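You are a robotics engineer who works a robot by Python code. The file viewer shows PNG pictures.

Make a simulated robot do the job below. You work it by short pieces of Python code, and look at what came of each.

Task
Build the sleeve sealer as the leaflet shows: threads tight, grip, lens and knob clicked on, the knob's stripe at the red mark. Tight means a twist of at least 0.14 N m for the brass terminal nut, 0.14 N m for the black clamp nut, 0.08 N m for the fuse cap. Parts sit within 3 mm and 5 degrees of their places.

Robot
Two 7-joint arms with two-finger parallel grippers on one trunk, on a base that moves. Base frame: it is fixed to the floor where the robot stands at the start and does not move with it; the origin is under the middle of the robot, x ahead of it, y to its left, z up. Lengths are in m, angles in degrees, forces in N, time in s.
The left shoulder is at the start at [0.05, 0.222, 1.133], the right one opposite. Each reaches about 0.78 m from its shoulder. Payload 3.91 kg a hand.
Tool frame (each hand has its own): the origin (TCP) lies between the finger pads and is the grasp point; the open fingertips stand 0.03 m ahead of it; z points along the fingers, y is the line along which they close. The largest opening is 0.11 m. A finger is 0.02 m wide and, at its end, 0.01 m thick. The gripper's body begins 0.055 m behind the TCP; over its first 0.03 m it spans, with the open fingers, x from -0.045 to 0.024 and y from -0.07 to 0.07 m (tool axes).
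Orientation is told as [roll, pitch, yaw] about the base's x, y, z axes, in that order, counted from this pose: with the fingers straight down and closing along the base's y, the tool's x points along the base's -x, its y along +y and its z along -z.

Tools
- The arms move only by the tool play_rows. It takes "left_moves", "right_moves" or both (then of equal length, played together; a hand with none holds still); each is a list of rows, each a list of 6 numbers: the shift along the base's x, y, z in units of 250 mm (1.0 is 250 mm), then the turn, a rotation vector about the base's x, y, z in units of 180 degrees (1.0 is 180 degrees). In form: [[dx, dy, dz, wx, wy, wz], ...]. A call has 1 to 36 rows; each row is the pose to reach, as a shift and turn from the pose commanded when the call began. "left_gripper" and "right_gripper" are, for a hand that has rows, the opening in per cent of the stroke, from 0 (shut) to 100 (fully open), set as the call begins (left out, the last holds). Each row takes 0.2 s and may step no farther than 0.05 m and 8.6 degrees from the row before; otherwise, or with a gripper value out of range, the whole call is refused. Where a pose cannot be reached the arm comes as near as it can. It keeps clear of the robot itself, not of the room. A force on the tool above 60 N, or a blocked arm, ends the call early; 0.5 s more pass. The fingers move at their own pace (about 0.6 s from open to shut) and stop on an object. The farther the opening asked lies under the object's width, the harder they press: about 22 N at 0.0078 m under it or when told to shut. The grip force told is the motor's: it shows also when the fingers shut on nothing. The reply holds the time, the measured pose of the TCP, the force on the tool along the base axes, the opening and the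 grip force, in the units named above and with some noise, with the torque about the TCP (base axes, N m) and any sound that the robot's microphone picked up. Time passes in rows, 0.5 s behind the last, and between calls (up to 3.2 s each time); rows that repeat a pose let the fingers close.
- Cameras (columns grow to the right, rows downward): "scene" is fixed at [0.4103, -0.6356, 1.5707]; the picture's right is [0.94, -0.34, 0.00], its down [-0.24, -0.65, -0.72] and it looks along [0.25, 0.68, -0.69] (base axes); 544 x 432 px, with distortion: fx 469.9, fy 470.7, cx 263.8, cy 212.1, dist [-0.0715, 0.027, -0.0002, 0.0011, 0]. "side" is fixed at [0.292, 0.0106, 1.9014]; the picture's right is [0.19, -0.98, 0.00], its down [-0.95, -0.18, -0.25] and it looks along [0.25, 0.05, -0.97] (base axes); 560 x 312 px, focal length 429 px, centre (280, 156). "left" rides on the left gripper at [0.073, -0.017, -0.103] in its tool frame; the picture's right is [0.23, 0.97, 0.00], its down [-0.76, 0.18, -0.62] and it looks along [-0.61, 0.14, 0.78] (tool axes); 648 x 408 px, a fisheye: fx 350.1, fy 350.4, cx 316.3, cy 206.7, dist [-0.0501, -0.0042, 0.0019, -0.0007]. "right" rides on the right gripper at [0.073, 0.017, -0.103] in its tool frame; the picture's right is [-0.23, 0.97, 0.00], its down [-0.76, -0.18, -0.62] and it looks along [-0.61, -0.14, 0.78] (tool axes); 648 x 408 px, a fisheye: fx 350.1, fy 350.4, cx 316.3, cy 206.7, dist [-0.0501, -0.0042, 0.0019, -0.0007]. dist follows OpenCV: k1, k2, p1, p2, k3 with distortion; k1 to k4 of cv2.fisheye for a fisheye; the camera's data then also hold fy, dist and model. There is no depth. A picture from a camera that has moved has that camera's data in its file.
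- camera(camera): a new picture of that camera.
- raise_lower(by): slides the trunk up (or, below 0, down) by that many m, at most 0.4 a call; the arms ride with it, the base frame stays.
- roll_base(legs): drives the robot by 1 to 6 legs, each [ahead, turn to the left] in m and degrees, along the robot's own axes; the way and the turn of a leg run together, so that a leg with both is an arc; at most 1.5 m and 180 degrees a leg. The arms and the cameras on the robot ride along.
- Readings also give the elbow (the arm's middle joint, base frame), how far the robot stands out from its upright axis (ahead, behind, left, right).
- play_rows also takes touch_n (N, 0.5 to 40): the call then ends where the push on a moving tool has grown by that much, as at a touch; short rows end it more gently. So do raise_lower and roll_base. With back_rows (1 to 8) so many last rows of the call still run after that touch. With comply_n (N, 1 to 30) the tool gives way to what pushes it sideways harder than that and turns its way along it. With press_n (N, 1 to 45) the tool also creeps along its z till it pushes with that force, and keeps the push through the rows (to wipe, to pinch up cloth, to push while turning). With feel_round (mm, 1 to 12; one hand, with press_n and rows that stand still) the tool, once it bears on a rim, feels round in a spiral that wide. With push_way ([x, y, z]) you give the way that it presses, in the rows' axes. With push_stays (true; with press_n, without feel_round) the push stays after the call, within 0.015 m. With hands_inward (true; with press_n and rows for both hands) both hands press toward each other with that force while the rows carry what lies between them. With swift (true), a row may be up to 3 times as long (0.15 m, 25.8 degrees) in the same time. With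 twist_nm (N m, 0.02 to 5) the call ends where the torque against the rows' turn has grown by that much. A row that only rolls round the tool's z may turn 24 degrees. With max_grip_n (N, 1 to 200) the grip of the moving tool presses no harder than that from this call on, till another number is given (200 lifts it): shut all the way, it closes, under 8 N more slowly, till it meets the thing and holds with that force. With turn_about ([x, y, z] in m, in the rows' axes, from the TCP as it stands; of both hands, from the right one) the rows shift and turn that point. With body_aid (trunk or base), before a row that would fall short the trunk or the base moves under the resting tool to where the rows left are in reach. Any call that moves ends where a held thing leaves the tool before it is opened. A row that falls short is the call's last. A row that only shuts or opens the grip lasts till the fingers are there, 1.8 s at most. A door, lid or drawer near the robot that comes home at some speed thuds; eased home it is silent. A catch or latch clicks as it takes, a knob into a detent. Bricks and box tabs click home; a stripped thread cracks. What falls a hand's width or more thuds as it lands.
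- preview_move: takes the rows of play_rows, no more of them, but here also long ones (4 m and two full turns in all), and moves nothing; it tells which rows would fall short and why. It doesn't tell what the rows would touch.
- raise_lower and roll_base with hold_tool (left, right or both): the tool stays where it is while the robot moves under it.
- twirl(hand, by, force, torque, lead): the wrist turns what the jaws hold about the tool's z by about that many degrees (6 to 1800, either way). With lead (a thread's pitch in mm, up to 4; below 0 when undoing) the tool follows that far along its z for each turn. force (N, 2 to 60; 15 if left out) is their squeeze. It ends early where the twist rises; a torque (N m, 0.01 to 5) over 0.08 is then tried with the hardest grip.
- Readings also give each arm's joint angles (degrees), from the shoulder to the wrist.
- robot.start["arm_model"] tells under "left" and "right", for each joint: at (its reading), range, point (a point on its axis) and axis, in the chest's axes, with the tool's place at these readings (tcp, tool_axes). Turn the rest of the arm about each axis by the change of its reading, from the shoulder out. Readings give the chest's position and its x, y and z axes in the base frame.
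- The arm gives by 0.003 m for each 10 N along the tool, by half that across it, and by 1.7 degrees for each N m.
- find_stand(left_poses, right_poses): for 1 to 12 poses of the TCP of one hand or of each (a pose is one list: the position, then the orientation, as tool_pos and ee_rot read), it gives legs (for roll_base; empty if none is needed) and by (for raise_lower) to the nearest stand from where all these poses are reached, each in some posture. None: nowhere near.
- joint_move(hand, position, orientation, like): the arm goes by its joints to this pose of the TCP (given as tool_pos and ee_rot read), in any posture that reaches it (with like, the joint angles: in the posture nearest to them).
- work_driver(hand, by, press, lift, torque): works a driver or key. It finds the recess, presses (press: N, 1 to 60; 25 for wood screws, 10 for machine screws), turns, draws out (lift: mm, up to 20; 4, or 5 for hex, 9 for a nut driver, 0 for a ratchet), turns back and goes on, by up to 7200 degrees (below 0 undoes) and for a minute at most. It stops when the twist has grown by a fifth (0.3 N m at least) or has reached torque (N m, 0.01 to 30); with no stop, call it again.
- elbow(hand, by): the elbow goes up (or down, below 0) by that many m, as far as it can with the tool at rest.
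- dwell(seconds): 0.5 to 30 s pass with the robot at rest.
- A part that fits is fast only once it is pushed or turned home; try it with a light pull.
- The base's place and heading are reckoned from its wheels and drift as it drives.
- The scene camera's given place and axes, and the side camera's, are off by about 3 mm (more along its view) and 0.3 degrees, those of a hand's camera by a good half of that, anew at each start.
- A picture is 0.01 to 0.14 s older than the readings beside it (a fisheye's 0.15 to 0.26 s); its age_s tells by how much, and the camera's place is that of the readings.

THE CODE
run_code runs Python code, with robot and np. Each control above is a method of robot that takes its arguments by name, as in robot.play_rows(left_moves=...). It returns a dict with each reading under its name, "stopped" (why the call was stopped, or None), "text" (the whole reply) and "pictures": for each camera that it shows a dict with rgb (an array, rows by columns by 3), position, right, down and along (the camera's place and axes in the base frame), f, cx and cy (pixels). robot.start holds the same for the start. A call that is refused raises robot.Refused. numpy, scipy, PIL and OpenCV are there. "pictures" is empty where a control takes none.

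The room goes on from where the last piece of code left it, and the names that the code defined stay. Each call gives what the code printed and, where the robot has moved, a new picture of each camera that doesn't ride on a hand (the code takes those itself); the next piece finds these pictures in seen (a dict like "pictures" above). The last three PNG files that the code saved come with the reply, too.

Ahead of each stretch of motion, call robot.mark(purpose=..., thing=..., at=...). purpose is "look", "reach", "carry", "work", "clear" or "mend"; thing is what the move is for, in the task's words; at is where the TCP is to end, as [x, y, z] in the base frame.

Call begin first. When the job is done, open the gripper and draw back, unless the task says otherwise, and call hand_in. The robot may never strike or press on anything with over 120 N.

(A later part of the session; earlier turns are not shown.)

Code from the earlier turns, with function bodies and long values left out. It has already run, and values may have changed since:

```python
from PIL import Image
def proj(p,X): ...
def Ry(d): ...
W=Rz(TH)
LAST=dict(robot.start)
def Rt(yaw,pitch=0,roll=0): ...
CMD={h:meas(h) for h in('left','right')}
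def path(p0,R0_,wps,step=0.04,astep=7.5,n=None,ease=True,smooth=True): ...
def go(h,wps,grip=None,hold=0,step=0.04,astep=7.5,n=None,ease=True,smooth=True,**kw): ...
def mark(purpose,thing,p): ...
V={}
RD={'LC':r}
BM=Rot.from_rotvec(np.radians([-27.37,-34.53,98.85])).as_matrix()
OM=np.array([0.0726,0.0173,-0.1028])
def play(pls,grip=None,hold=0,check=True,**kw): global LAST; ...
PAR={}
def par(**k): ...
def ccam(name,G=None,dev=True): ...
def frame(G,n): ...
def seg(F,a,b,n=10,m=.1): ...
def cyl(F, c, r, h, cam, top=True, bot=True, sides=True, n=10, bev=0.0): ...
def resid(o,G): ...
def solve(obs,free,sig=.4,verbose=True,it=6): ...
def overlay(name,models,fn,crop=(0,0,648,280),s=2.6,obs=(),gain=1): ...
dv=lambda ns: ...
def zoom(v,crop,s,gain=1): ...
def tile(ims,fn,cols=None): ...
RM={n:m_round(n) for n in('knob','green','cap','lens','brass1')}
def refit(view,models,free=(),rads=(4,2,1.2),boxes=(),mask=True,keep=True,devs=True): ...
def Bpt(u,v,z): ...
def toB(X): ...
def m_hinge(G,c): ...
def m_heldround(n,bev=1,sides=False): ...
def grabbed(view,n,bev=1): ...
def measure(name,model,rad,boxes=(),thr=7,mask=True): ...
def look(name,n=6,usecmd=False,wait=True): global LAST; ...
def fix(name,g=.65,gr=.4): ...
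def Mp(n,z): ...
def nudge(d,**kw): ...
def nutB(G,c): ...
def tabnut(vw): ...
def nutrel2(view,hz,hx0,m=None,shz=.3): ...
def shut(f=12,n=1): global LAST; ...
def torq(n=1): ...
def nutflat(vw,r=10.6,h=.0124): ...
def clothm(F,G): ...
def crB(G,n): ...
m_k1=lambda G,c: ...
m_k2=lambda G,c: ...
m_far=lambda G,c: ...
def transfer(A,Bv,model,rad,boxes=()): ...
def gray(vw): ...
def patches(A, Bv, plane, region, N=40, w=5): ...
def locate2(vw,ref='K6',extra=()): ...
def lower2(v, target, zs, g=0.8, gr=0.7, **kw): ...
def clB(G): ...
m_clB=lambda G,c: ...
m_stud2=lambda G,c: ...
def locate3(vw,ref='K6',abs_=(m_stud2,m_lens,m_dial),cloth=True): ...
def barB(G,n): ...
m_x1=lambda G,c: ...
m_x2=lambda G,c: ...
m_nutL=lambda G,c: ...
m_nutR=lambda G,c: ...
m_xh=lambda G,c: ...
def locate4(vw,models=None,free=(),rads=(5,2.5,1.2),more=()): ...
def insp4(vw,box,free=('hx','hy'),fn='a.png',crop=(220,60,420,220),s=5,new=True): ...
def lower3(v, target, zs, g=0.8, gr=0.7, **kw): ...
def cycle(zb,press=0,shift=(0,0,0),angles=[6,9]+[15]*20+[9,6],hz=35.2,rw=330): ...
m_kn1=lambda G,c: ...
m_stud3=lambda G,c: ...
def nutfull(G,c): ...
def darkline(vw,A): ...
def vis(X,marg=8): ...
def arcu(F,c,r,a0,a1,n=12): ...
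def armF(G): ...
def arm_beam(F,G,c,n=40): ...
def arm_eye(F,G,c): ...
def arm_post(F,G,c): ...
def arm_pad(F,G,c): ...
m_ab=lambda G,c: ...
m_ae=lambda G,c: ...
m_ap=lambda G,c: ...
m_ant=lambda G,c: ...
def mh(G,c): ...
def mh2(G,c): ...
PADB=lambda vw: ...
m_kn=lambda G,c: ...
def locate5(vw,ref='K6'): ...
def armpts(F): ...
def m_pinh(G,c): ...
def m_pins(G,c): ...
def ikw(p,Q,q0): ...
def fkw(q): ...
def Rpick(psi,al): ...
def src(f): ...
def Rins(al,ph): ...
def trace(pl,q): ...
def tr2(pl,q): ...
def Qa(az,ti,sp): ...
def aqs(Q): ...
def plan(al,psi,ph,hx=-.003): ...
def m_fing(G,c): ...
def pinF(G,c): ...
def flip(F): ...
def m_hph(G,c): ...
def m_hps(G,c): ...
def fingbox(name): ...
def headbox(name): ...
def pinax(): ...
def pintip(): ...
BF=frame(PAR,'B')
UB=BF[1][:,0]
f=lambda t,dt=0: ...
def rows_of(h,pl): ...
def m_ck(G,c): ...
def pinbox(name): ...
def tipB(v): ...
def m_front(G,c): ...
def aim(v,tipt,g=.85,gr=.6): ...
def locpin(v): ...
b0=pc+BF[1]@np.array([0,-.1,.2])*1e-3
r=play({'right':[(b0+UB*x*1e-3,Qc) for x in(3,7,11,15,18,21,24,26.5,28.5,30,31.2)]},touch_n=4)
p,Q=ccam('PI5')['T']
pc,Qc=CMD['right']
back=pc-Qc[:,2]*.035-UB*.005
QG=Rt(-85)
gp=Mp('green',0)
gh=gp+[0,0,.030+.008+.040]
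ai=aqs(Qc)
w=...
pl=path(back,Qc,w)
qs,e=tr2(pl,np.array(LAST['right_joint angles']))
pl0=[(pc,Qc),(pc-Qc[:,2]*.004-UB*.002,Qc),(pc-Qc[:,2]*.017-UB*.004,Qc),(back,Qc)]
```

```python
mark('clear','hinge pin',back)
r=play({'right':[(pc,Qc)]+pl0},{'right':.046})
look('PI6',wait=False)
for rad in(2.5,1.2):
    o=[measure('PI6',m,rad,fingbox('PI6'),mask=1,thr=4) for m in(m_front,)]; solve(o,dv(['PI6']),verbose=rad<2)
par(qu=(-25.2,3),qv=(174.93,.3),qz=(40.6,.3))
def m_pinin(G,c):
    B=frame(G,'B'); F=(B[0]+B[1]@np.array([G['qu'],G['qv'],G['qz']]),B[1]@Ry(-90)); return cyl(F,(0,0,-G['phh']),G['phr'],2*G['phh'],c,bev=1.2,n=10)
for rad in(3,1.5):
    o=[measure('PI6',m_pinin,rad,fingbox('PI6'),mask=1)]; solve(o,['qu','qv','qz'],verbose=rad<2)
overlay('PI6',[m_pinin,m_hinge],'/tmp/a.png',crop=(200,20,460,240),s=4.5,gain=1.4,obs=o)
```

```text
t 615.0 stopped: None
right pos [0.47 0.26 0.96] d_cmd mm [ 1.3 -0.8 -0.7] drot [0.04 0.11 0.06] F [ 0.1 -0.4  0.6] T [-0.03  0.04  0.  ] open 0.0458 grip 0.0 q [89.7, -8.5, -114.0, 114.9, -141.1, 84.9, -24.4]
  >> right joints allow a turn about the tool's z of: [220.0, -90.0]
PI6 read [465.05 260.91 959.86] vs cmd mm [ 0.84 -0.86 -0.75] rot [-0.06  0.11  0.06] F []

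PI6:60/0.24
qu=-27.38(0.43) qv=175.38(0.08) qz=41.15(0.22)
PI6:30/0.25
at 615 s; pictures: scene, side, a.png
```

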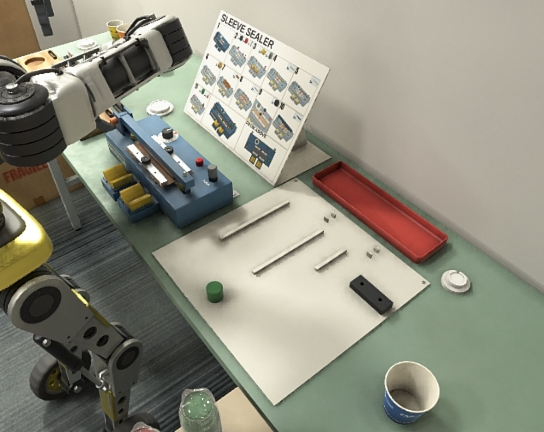

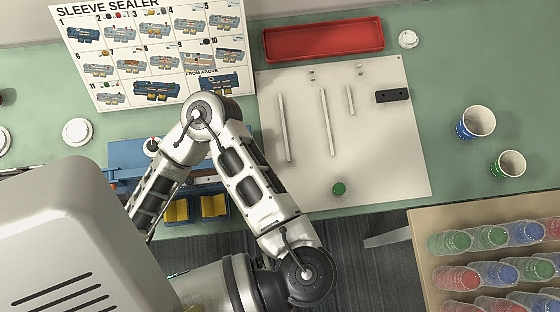

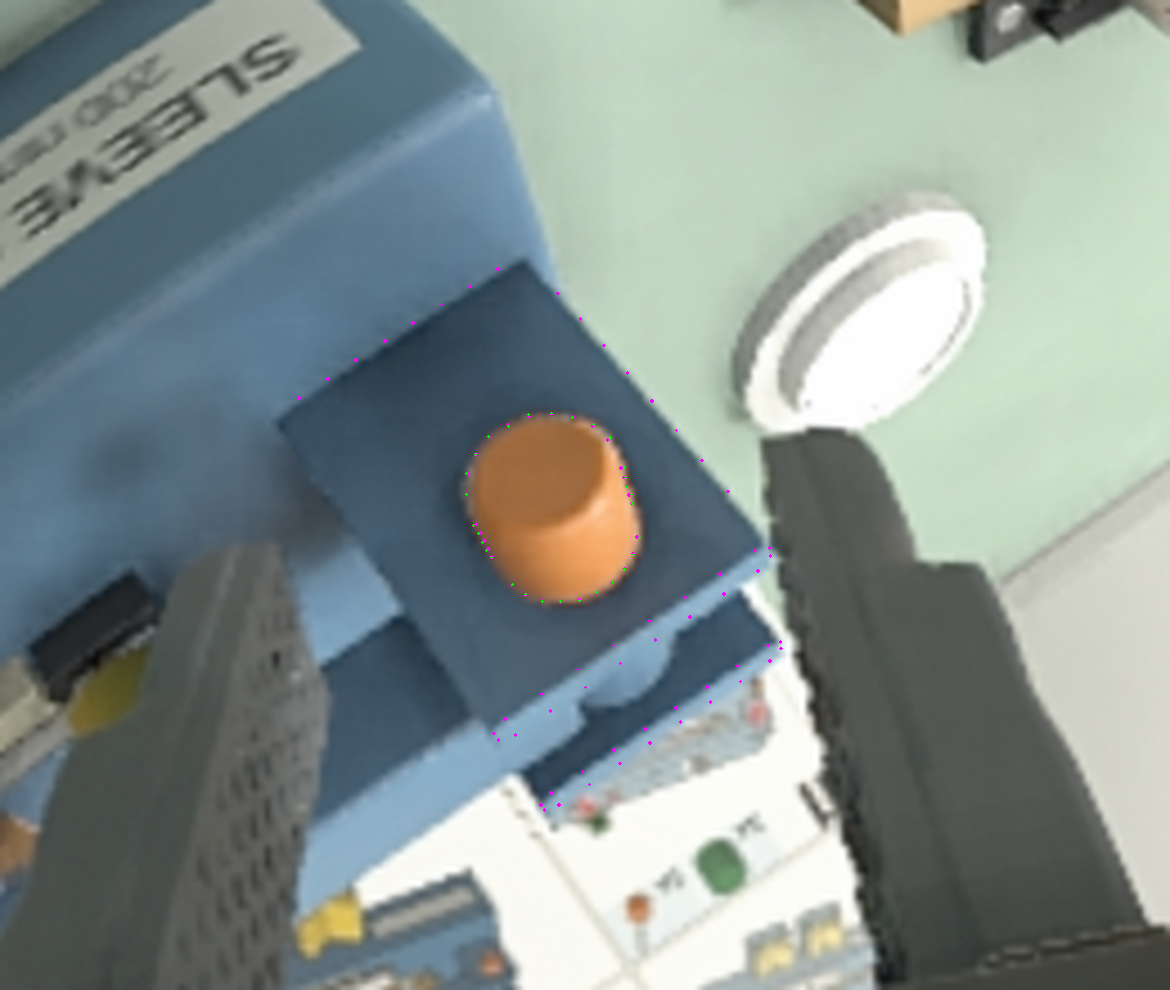

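```python
look('PI7',n=12,wait=False)
def m_cheek(G,c):
    F=frame(G,'B'); u=-G['h2']
    return [seg(F,(u,G['hv0'],4),(u,G['hv0'],54),12),seg(F,(u,G['hv1'],4),(u,G['hv1'],54),12),seg(F,(u,G['hv0'],G['hz']),(u,G['hv1'],G['hz']),12),seg(F,(u,G['hv0'],G['cz0']),(u,G['hv1'],G['cz0']),12),
            seg(F,(G['h1'],G['hv0'],G['hz']),(G['h1'],G['hv1'],G['hz']),10)]
par(cz0=(1.0,.7))
for rad in(2.5,1.2):
    o=[measure('PI7',m,rad,fingbox('PI7'),mask=1,thr=4) for m in(m_front,m_cheek)]; solve(o,dv(['PI7'])+['cz0'],verbose=rad<2)
print([round(PAR[k],2) for k in dv(['PI7'])],resid(o[1],PAR).round(1))
for qz in(40.1,40.6,41.1):
    par(qu=(-25.2,3),qv=(174.93,.5),qz=(qz,.01))
    for rad in(3,1.5):
        o2=[measure('PI7',m_pinin,rad,fingbox('PI7'),mask=1)]; solve(o2,['qu','qv'],verbose=rad<2)
par(qu=(-25.2,3),qv=(174.93,.5),qz=(40.4,.01))
overlay('PI7',[m_pinin,m_cheek],'/tmp/a.png',crop=(250,65,385,205),s=8,gain=1.4,obs=o)
print(toB(ccam('PI7')['position']))
```

```text
PI7 read [465.05 260.91 959.86] vs cmd mm [ 0.84 -0.86 -0.75] rot [-0.06  0.11  0.06] F []
cz0=1.36(0.10)
PI7:60/0.25  PI7:47/0.09
[-0.02, 1.22, -1.37, -0.15, 0.1, -0.0] [ 0.7 -0.5  0.4 -0.9 -0.8 -0.5 -0.6 -0.4 -0.2 -0.3 -0.2  0.1 -0.1  0.1  0.   0.   0.  -0.1  0.2 -0.1  0.3  0.1 -0.1 -0.1  0.1 -0.1 -0.1  0.1  0.1 -0.1 -0.2
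 -0.1  0.   0.3 -0.1 -0.1  0.2 -0.  -0.  -0.1 -0.1 -0.  -0.  -0.   0.1 -0.  -0. ]
qu=-25.78(0.14) qv=175.86(0.06)
PI7:30/0.37
qu=-26.67(0.13) qv=175.76(0.06)
PI7:30/0.31
qu=-27.60(0.13) qv=175.64(0.06)
PI7:30/0.16
[-185.37  154.68  125.82]
at 615 s; pictures: a.png
```

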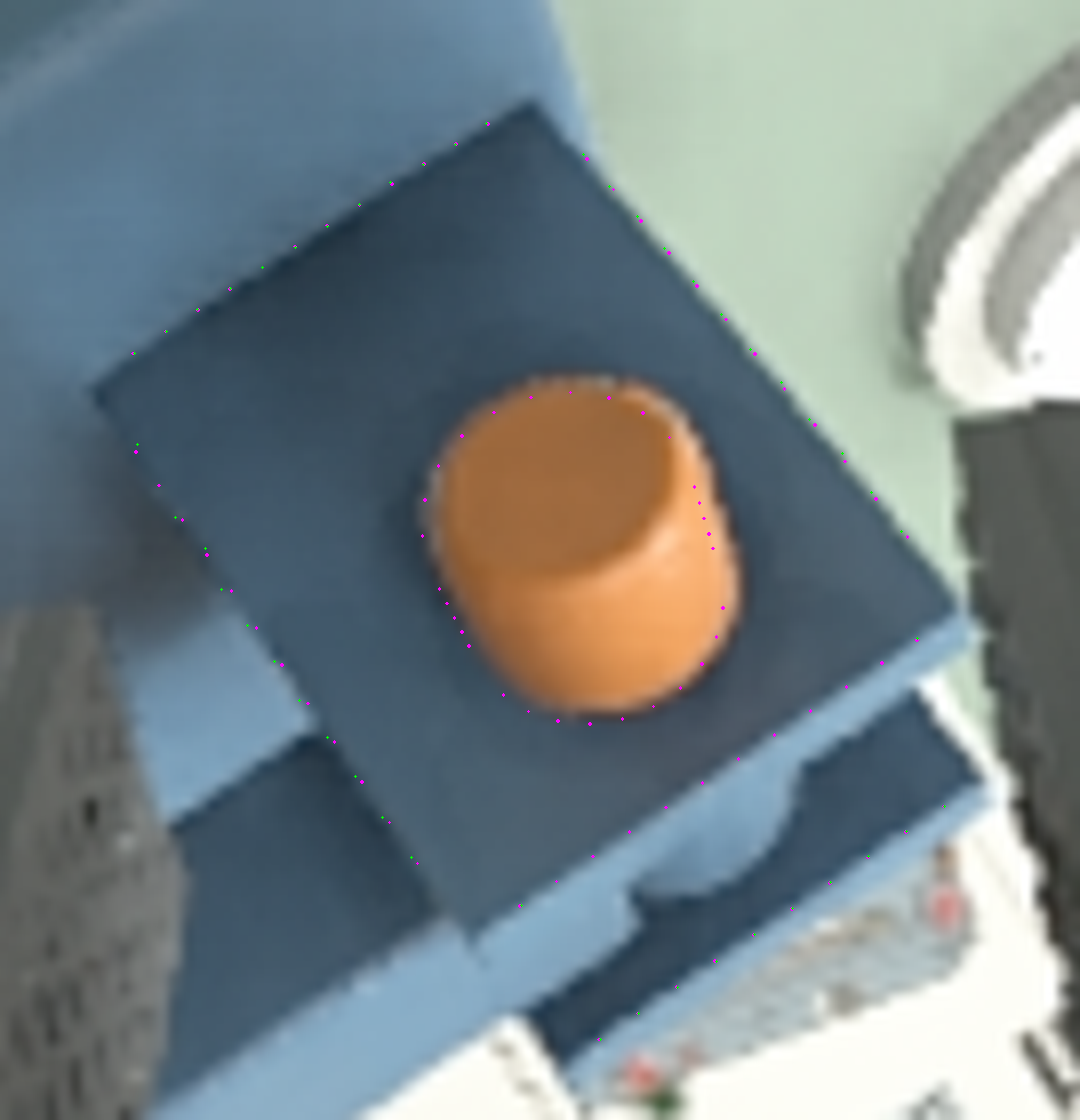

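```python
print(W.T@np.array(RD['PI5']['right_wrist_torque']),W.T@np.array(RD['PI5']['right_force']))
def camat(p,Q):
    c=dict(ccam('PI7')); C=Q@BM; c['position']=p+Q@OM; c['right'],c['down'],c['along']=C.T; return c
pl=path(*CMD['right'],w)
X=Bpt(-22,175,45)
for i,(p,Q) in enumerate(pl[:9]):
    c=camat(p,Q); d=BF[1].T@(X-c['position']); print(i,toB(p).round(0),np.round(aqs(Q)),proj(c,X[None]).round(0),'ang',np.degrees(np.arccos(d[0]/np.linalg.norm(d))).round(0),'dist',(np.linalg.norm(d)*1e3).round(0))
```

```text
[0.03 0.1  0.1 ] [-2.95  0.63  0.6 ]
0 [-59. 145.  97.] [ 31.  40. -41.] [[329. 107.]] ang 35.0 dist 187.0
1 [-46. 120. 124.] [ 32.  34. -47.] [[340.  48.]] ang 48.0 dist 201.0
2 [-34.  93. 140.] [ 34.  29. -53.] [[361.   8.]] ang 58.0 dist 215.0
3 [-25.  63. 141.] [ 34.  25. -58.] [[392. -30.]] ang 64.0 dist 221.0
4 [-15.  29. 141.] [ 32.  22. -62.] [[419. -74.]] ang 70.0 dist 230.0
5 [ -5.  -7. 141.] [ 31.  18. -66.] [[ 438. -118.]] ang 76.0 dist 244.0
6 [  2. -45. 141.] [ 30.  14. -71.] [[ 446. -158.]] ang 81.0 dist 262.0
7 [  6. -82. 141.] [ 32.  10. -78.] [[ 445. -192.]] ang 85.0 dist 283.0
8 [   7. -117.  141.] [ 34.   7. -86.] [[ 436. -219.]] ang 88.0 dist 306.0
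at 615 s; pictures: none, as the robot has not moved
```

```python
pv=Bpt(-40,122,140); Qv=Qa(33,29,-50); c=camat(pv,Qv); d=BF[1].T@(X-c['position']); print(proj(c,X[None]).round(0),np.degrees(np.arccos(d[0]/np.linalg.norm(d))))
mark('reach','green grip',gh)
r=go('right',[(pv,Qv)],n=3)
look('PI8',n=12)
for rad in(3,1.5):
    o=[measure('PI8',m,rad,fingbox('PI8'),mask=1,thr=4) for m in(m_cheek,m_hinge)]; solve(o,dv(['PI8']),verbose=rad<2)
print([round(PAR[k],2) for k in dv(['PI8'])])
par(qu=(-26,3),qv=(175.5,.5),qz=(40.5,.5))
for rad in(3,1.5):
    o2=[measure(v,m_pinin,rad,fingbox(v),mask=1) for v in('PI7','PI8')]; solve(o2,['qu','qv','qz'],verbose=rad<2)
uv=proj(ccam('PI8'),X[None])[0].astype(int); cr=(uv[0]-60,max(0,uv[1]-50),uv[0]+60,max(0,uv[1]-50)+110)
overlay('PI8',[m_pinin,m_hinge],'/tmp/a.png',crop=cr,s=9,gain=1.3,obs=o2)
zoom(V['PI8'],(0,0,648,408),2).save('/tmp/b.png')
```

```text
[[331.  40.]] 55.16612700817813
t 616.1 stopped: None
right pos [0.49 0.23 1.02] d_cmd mm [-1.2  0.1 -1.5] drot [ 0.17  0.21 -0.05] F [-0.5 -0.  -0.6] T [0.03 0.   0.01] open 0.0458 grip 0.1 q [94.6, 5.6, -100.8, 118.9, -120.4, 80.7, -32.8]
  >> right joints allow a turn about the tool's z of: [240.0, -150.0]
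PI8 read [ 490.19  227.05 1017.46] vs cmd mm [-1.05  0.1  -1.7 ] rot [ 0.16 -0.02  0.08] F ['right_mean force: [0.19, 0.08, -0.21]']

PI8:57/0.10  PI8:53/0.12
[-0.3, -0.0, 0.51, 0.04, 0.04, -0.01]
qu=-26.61(0.14) qv=175.79(0.05) qz=40.67(0.12)
PI7:30/0.26  PI8:30/0.16
at 617 s; pictures: scene, side, a.png, b.png
```

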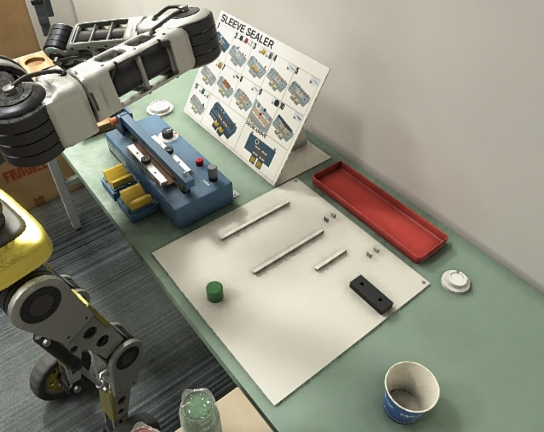

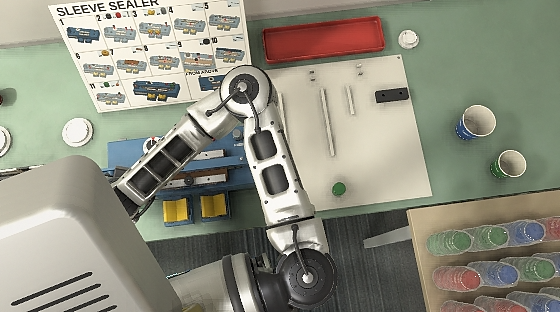

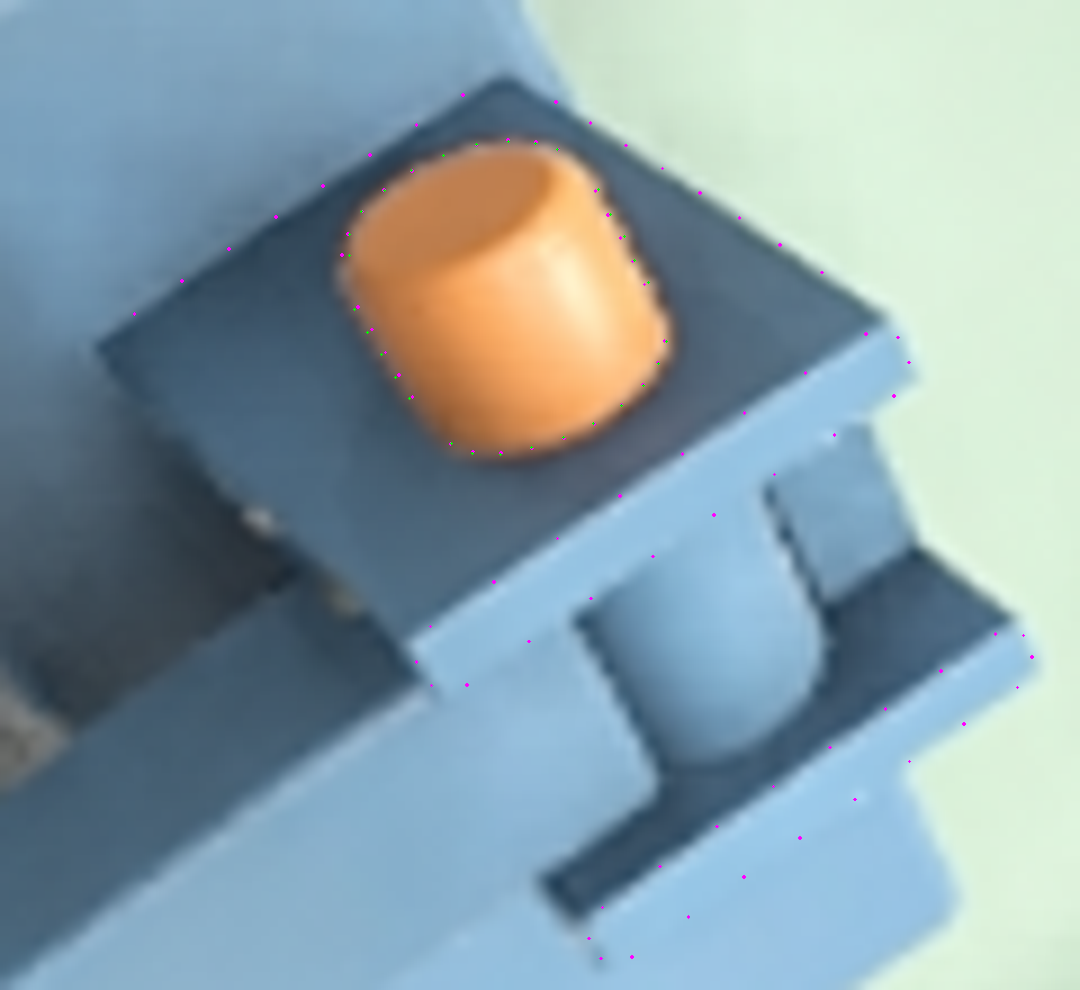

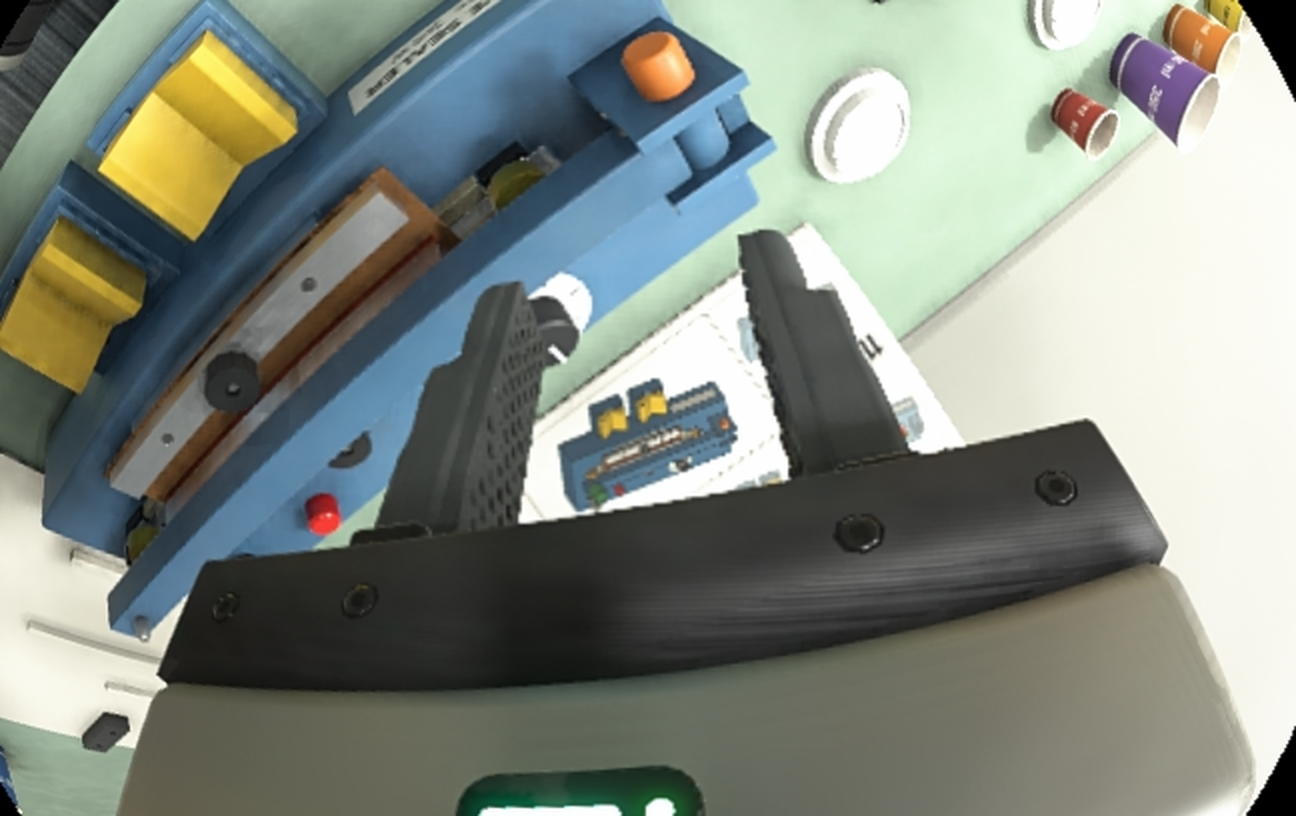

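```python
EDGE=np.array([-.010,0,.030]); QI2=Rins(54.5,25)
pre=Bpt(-33.9-7,175.3,40.8)-QI2@EDGE
mark('work','hinge pin',pre+UB*.0085)
pl=path(*CMD['right'],[(pre+np.array([-.008,-.014,.035]),QI2),(pre,QI2)],step=.03)
for p,Q in pl: print(toB(p+Q@EDGE).round(0))
r=play({'right':pl},{'right':0})
look('PI9')
for rad in(2.5,1.2):
    o=[measure('PI9',m,rad,fingbox('PI9'),mask=1,thr=4) for m in(m_front,)]; solve(o,dv(['PI9']),verbose=rad<2)
p,Q=ccam('PI9')['T']; print('edge',toB(p+Q@EDGE))
overlay('PI9',[m_pinin,m_hinge],'/tmp/a.png',crop=(200,60,460,280),s=4.5,gain=1.4)
```

```text
[-29. 134. 110.]
[-43. 146.  97.]
[-49. 157.  82.]
[-48. 167.  64.]
[-44. 173.  48.]
[-41. 175.  41.]
t 618.3 stopped: None
right pos [0.46 0.27 0.94] d_cmd mm [ 0.  -0.2 -0.2] drot [-0.09  0.29  0.19] F [-0.3  0.4 -0.1] T [-0.01 -0.01 -0.02] open 0.0 grip 17.2 q [87.8, -10.8, -117.3, 111.0, -143.2, 82.1, -23.7]
  >> right joints allow a turn about the tool's z of: [220.0, -160.0]
PI9 read [463.85 271.2  936.45] vs cmd mm [-0.62 -1.   -0.39] rot [-0.12  0.3   0.23] F ['right_mean force: [0.07, -0.2, -0.28]']

PI9:68/0.17
edge [-41.7  173.85  40.64]
at 619 s; pictures: scene, side, a.png
```

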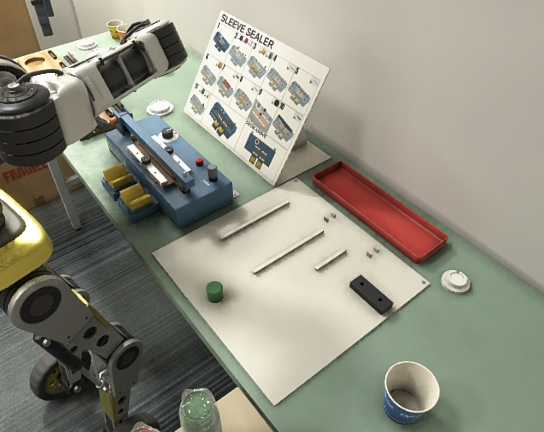

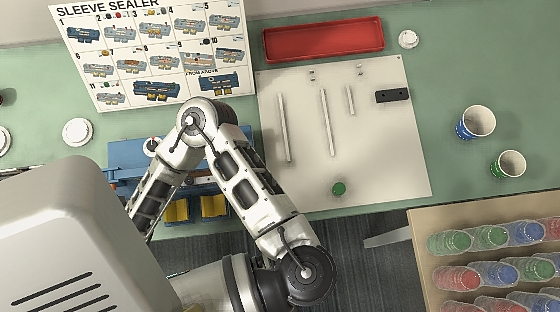

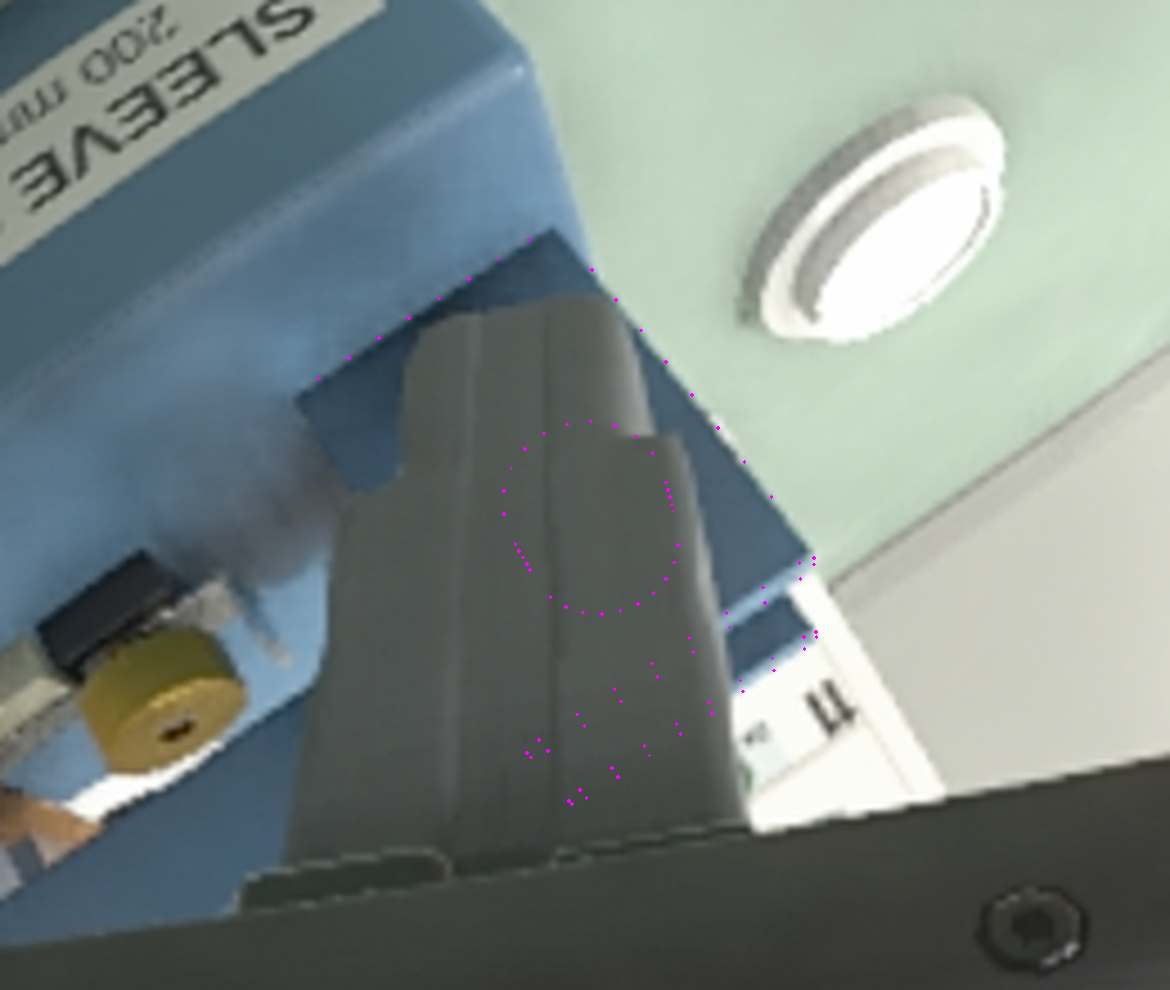

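```python
pc,Qc=CMD['right']; b0=pc+BF[1]@np.array([0,.8,0])*1e-3
r=play({'right':[(b0+UB*x*1e-3,Qc) for x in(3,6,8,9.5,10.7,11.7,12.5,13.2)]},touch_n=7)
print(r['text'][:300]); print([l for l in r['text'].split('\n') if 'heard' in l or 'sound' in l or 'click' in l])
look('PI10',wait=False)
for rad in(2.5,1.2):
    o=[measure('PI10',m,rad,fingbox('PI10'),mask=1,thr=4) for m in(m_front,)]; solve(o,dv(['PI10']),verbose=rad<2)
p,Q=ccam('PI10')['T']; print('edge',toB(p+Q@EDGE),[round(PAR[k],2) for k in dv(['PI10'])])
```

```text
t 621.2 stopped: stopped in row 8 (right hand): the force on the tool changed by as much as was asked; the commanded pose now lies on the row's line, as far along as the tool got
right pos [0.47 0.27 0.94] d_cmd mm [-5.   0.8 -0.8] drot [0.04 0.77 0.69] F [-2.8 -0.2  0. ] T [0.04 0.08 0.01] open 0.0 grip 17.0 q [88.1, -9.6, -117.3, 110.1, -143.0, 79.8, -25.1]
  >> right joints allow a turn about the tool's z of: [220.0, -160.0]
  >> stopped in row 8 (right hand): the force on the tool changed by as much as was asked; the commanded pose now lies on the row's line, as far along as the tool got
   synced [0.47 0.27 0.94]
t: 621.2
left_tool_pos: [0.3003, 0.567, 1.1503]
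left_ee_rot: [-0.4, -0.1, -2.3]
left_force: [-0.2, -0.9, 0.1]
left_wrist_torque: [-0.05, 0.01, 0.0]
left_opening: 0.1102
left_grasp_force: 0.0
left_joint angles: [113.0, 69.8, -91.8, 117.6, -73.2, 103.4, -162.2]
left_elbow: [0.032, 0.6482, 1.2681]
righ
[]
PI10 read [472.05 272.66 935.73] vs cmd mm [0. 0. 0.] rot [0. 0. 0.] F []

PI10:66/0.27
edge [-32.99 175.45  39.59] [0.68, -0.54, 0.26, 0.05, 0.04, -0.02]
at 621 s; pictures: scene, side
```

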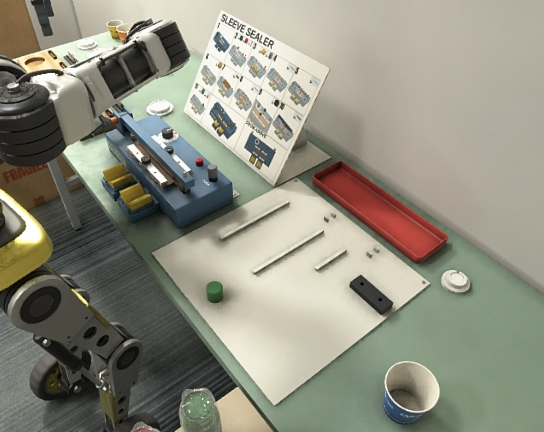

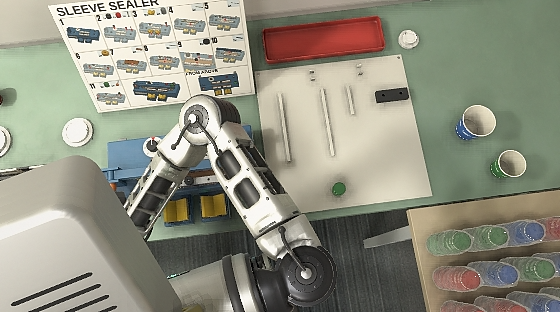

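```python
pc,Qc=CMD['right']
mark('clear','hinge pin',pv)
pl=[(pc-UB*.006,Qc)]+path(pc-UB*.006,Qc,[(pc+np.array([-.014,-.014,.035]),Qc),(pv,Qv)],step=.035)
r=play({'right':pl},{'right':.046})
look('PI11',n=12)
for rad in(3,1.5):
    o=[measure('PI11',m,rad,fingbox('PI11'),mask=1,thr=4) for m in(m_cheek,m_hinge)]; solve(o,dv(['PI11']),verbose=rad<2)
print([round(PAR[k],2) for k in dv(['PI11'])])
par(qu=(-26,3),qv=(175.5,.5),qz=(40.6,.15))
for rad in(3,1.5):
    o2=[measure(v,m_pinin,rad,fingbox(v),mask=1) for v in('PI11',)]; solve(o2,['qu','qv','qz'],verbose=rad<2)
tile([overlay(v,[m_pinin,m_hinge],None,crop=cr,s=5.5,gain=1.3) for v in('PI8','PI11')],2).save('/tmp/a.png') if False else None
ims=[overlay(v,[m_pinin,m_hinge],None,crop=cr,s=5.5,gain=1.3) for v in('PI8','PI11')]
im=Image.new('RGB',(ims[0].width*2,ims[0].height)); im.paste(ims[0],(0,0)); im.paste(ims[1],(ims[0].width,0)); im.save('/tmp/a.png')
```

```text
t 623.1 stopped: None
right pos [0.49 0.23 1.02] d_cmd mm [0.8 0.6 0.9] drot [ 0.2  -0.77 -0.62] F [-0.2 -0.6  0.6] T [ 0.01 -0.01 -0.01] open 0.046 grip 0.1 q [95.2, 5.2, -101.0, 118.7, -120.5, 81.3, -32.0]
  >> right joints allow a turn about the tool's z of: [240.0, -160.0]
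PI11 read [ 491.62  227.43 1018.62] vs cmd mm [ 0.39  0.48 -0.54] rot [ 0.16 -0.78 -0.56] F ['right_mean force: [0.1, 0.01, -0.15]']

PI11:57/0.12  PI11:53/0.12
[0.21, -0.21, 1.04, 0.02, 0.05, -0.04]
qu=-26.25(0.13) qv=175.12(0.08) qz=40.61(0.15)
PI11:30/0.15
at 624 s; pictures: scene, side, a.png
```

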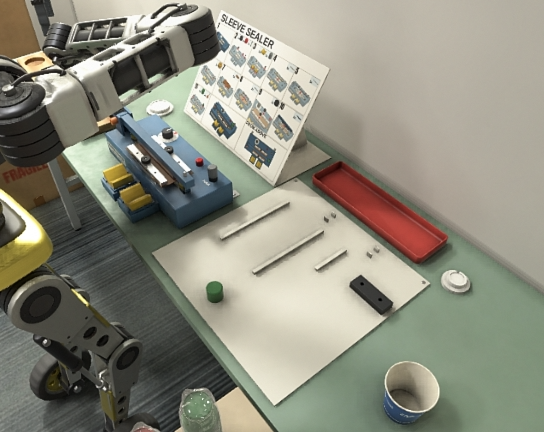

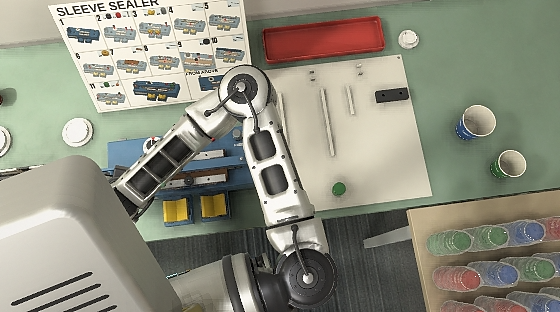

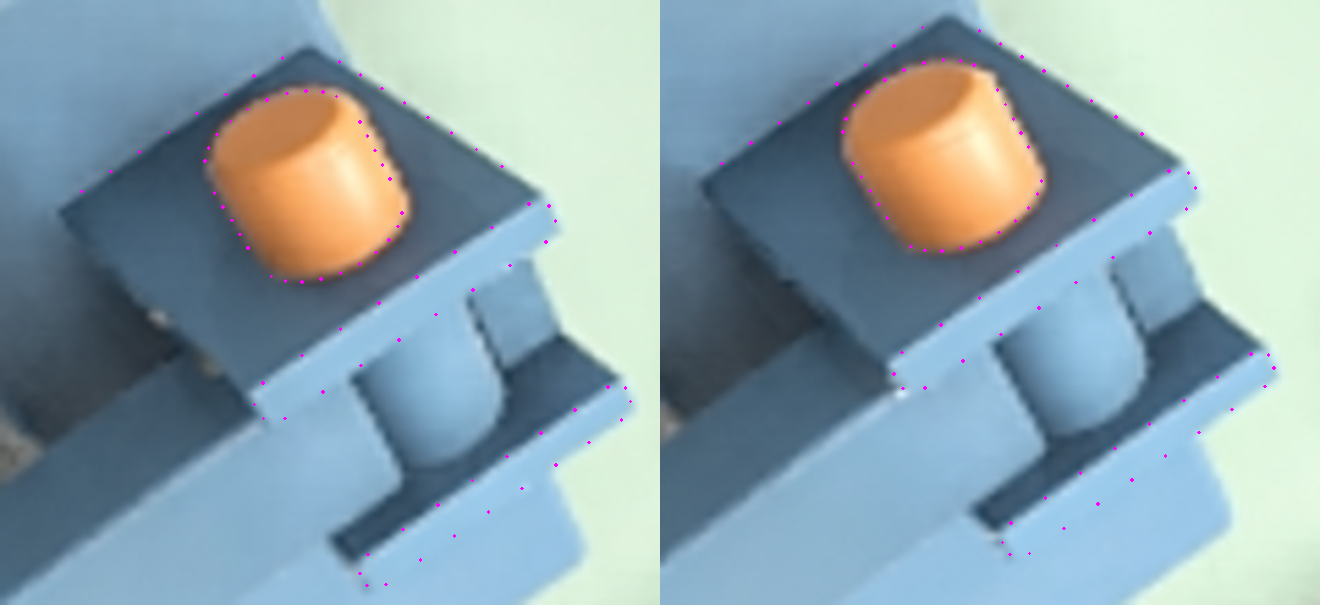

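```python
mark('reach','green grip',gh)
r=go('right',[(np.array([.54,.0,1.02]),Qa(35,8,-85)),(np.array([.51,-.17,.975]),Rt(-75)),(gh,QG)])
look('GR1')
o=refit('GR1',[RM['green']],[],rads=(5,2.5,1.2),mask=1)
p,Q=ccam('GR1')['T']; print('green bottom in tool',Q.T@(Mp('green',0)-p)*1e3, np.degrees(np.cross(Q[:,2],[0,0,-1.])))
overlay('GR1',[RM['green']],'/tmp/a.png',crop=(200,40,460,260),s=4.5,gain=1.4,obs=o)
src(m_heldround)
```

```text
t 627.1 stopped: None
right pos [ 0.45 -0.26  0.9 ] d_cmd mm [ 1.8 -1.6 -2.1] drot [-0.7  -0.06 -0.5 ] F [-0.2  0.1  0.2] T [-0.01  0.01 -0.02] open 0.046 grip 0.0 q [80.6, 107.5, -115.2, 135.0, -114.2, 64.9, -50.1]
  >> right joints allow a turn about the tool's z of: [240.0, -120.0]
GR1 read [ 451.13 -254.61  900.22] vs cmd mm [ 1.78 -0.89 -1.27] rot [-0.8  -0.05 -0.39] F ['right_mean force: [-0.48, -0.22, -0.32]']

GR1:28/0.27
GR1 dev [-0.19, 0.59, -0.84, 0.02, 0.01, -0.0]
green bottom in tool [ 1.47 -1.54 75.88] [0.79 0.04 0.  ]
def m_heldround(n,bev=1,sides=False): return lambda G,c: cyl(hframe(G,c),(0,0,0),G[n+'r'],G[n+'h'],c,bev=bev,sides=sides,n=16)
at 628 s; pictures: scene, side, a.png
```

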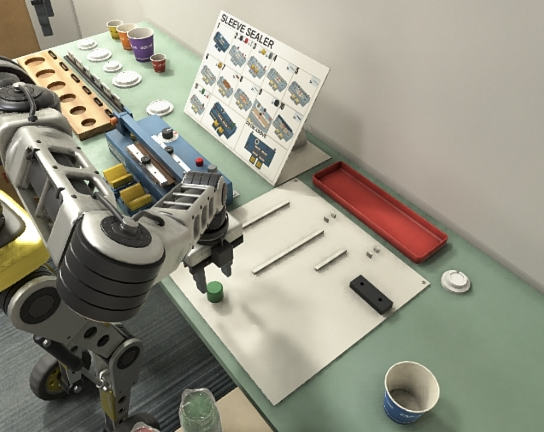

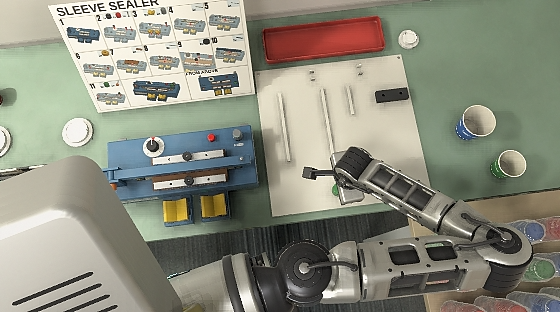

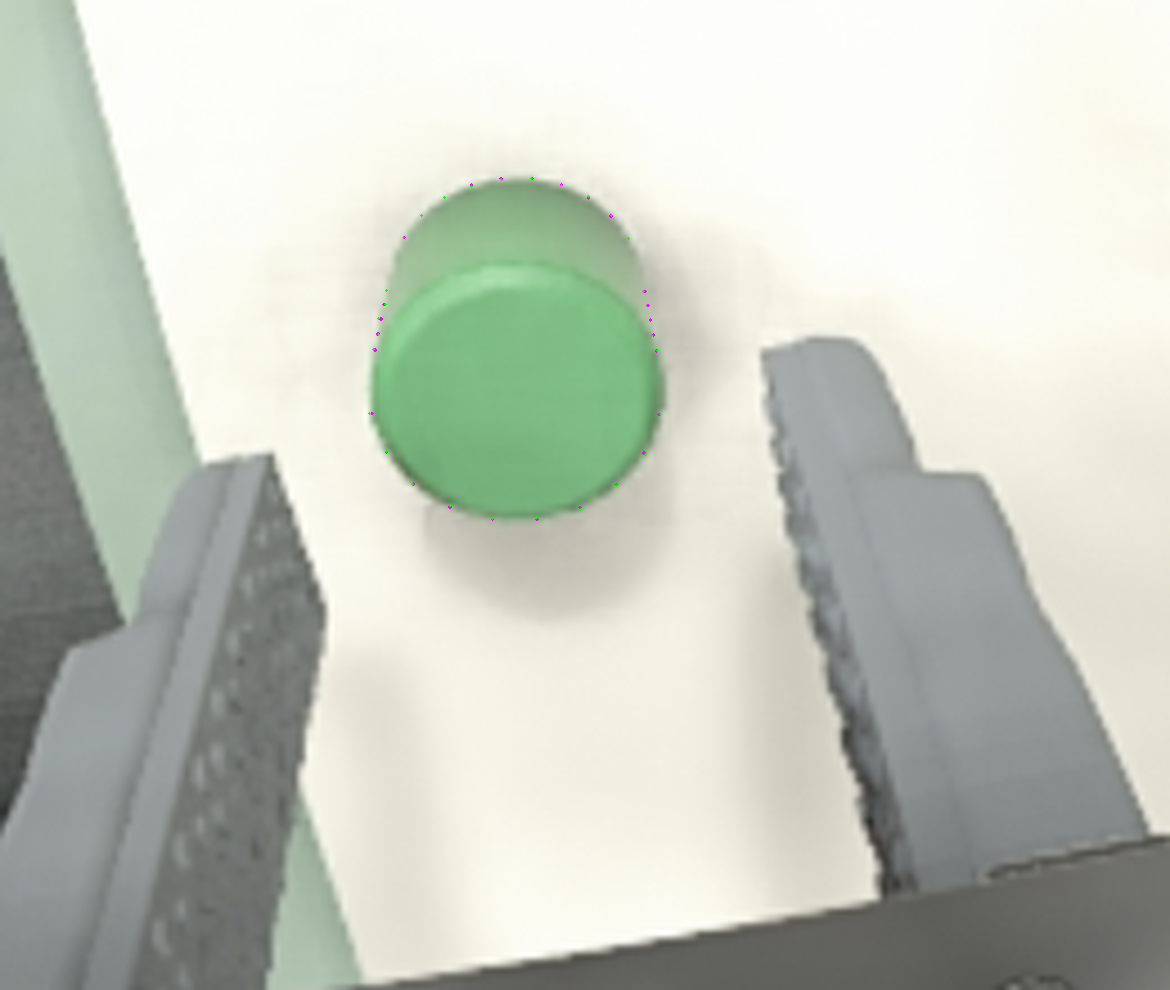

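```python
fix('GR1',.65,.6)
tg=gp+[0,0,.0365]
mark('reach','green grip',tg)
r=play({'right':[(tg+[0,0,z],QG) for z in(.026,.012,.003,0)]})
look('GR2')
o=refit('GR2',[RM['green']],[],rads=(4,2,1.2),mask=1)
p,Q=ccam('GR2')['T']; print('green bottom in tool',Q.T@(Mp('green',0)-p)*1e3, np.degrees(np.cross(Q[:,2],[0,0,-1.])))
overlay('GR2',[RM['green']],'/tmp/a.png',crop=(200,40,460,260),s=4.5,gain=1.4,obs=o)
```

```text
fix GR1 [ 450.95 -254.02  899.39] vs cmd mm [ 1.6  -0.3  -2.11] rot [-0.79 -0.04 -0.39]
t 628.8 stopped: None
right pos [ 0.45 -0.25  0.86] d_cmd mm [ 1.3  2.  -0.1] drot [-0.3  -0.03  0.  ] F [ 0.1  0.3 -0.6] T [ 0.03 -0.04 -0.01] open 0.046 grip 0.0 q [77.3, 101.7, -120.9, 130.3, -119.6, 56.8, -46.0]
  >> right joints allow a turn about the tool's z of: [220.0, -130.0]
GR2 read [ 450.23 -253.2   860.14] vs cmd mm [0.88 0.53 0.14] rot [-0.34 -0.05 -0.  ] F ['right_mean force: [0.29, -0.12, -0.06]']

GR2:29/0.29
GR2 dev [-0.09, 0.07, 0.04, 0.01, 0.04, -0.0]
green bottom in tool [-0.32 -0.83 36.68] [0.33 0.01 0.  ]
at 629 s; pictures: scene, side, a.png
```

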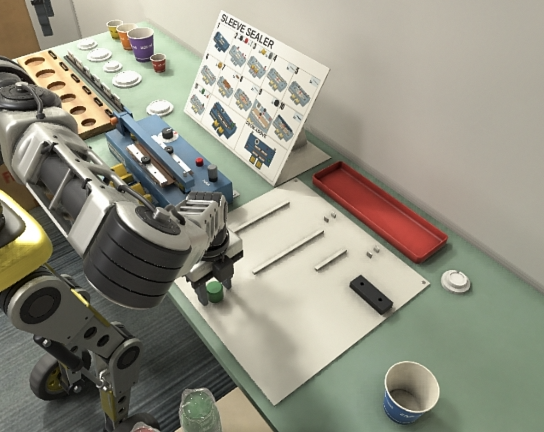

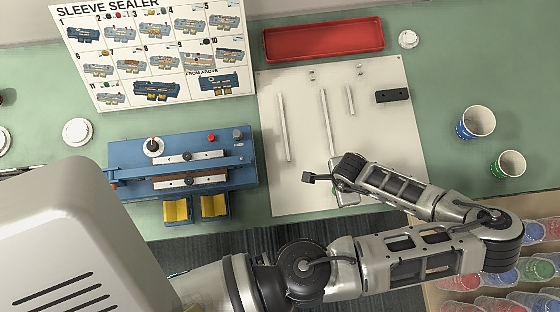

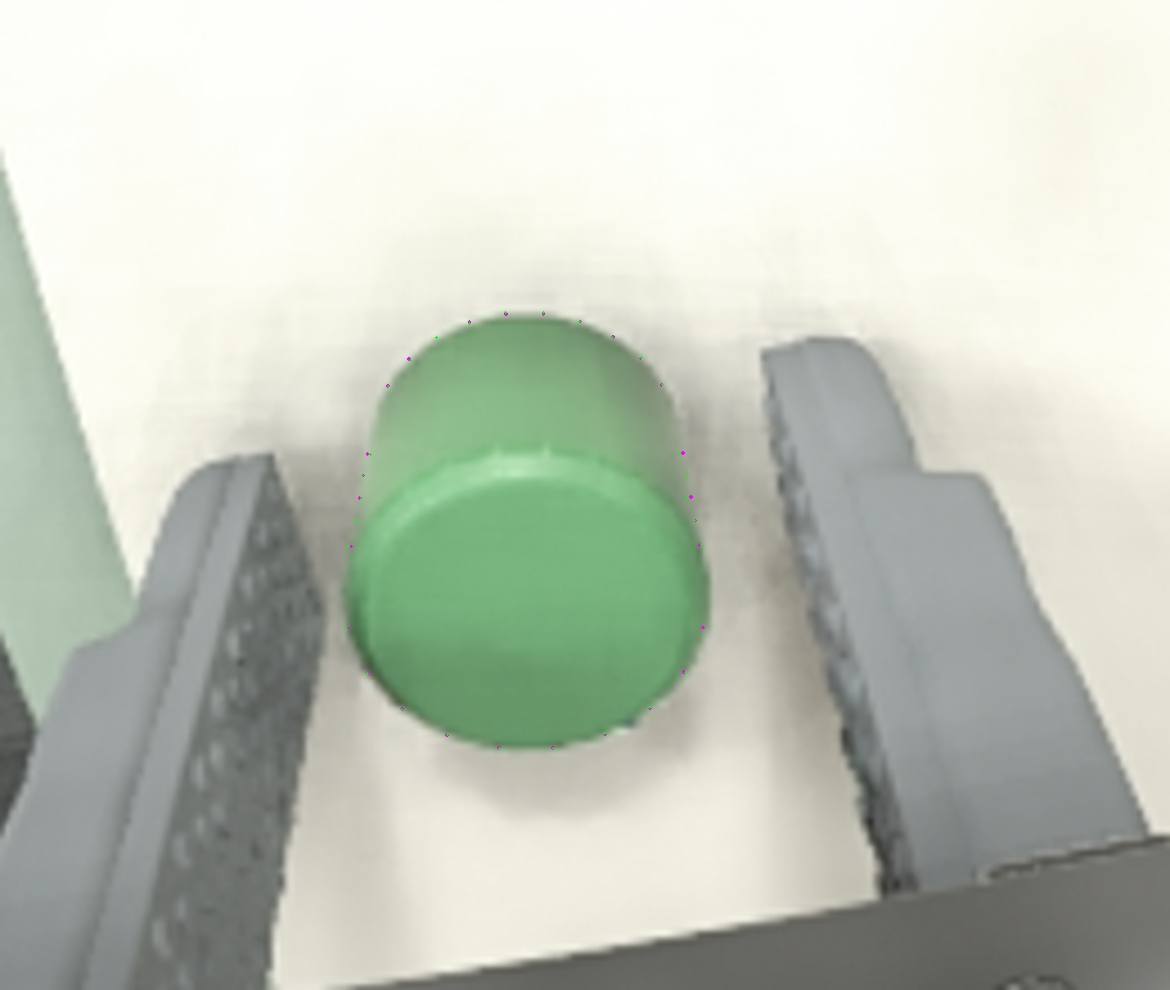

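```python
r=shut(15,n=2)
look('GR3')
for k in('hra','hrb','hrc'): par(**{k:(0,1)})
o=refit('GR2',[RM['green']],['greenr','greenh'],rads=(1.2,),mask=1,keep=False)
m_hg,o2=grabbed('GR3','green',bev=1.5)
overlay('GR3',[m_hg],'/tmp/a.png',crop=(200,40,460,260),s=4.5,gain=1.4,obs=o2)
```

```text
shut t 630.5 open 0.0313 grip 14.3 F [-0.4  0.   0. ]
GR3 read [ 450.23 -253.19  860.08] vs cmd mm [0.88 0.53 0.08] rot [-0.33 -0.05  0.  ] F ['right_mean force: [0.0, 0.25, -0.51]']
greenr=15.62(0.10) greenh=28.90(0.34)
GR2:29/0.28
GR2 dev [-0.1, 0.01, 0.01, 0.01, 0.04, -0.0]
expected [-0.24 -0.94 36.58]
hx=-0.32(0.11) hy=0.07(0.07) hz_=36.34(0.18)
GR3:27/0.19
bottom z 823.746503665719
at 631 s; pictures: scene, side, a.png
```

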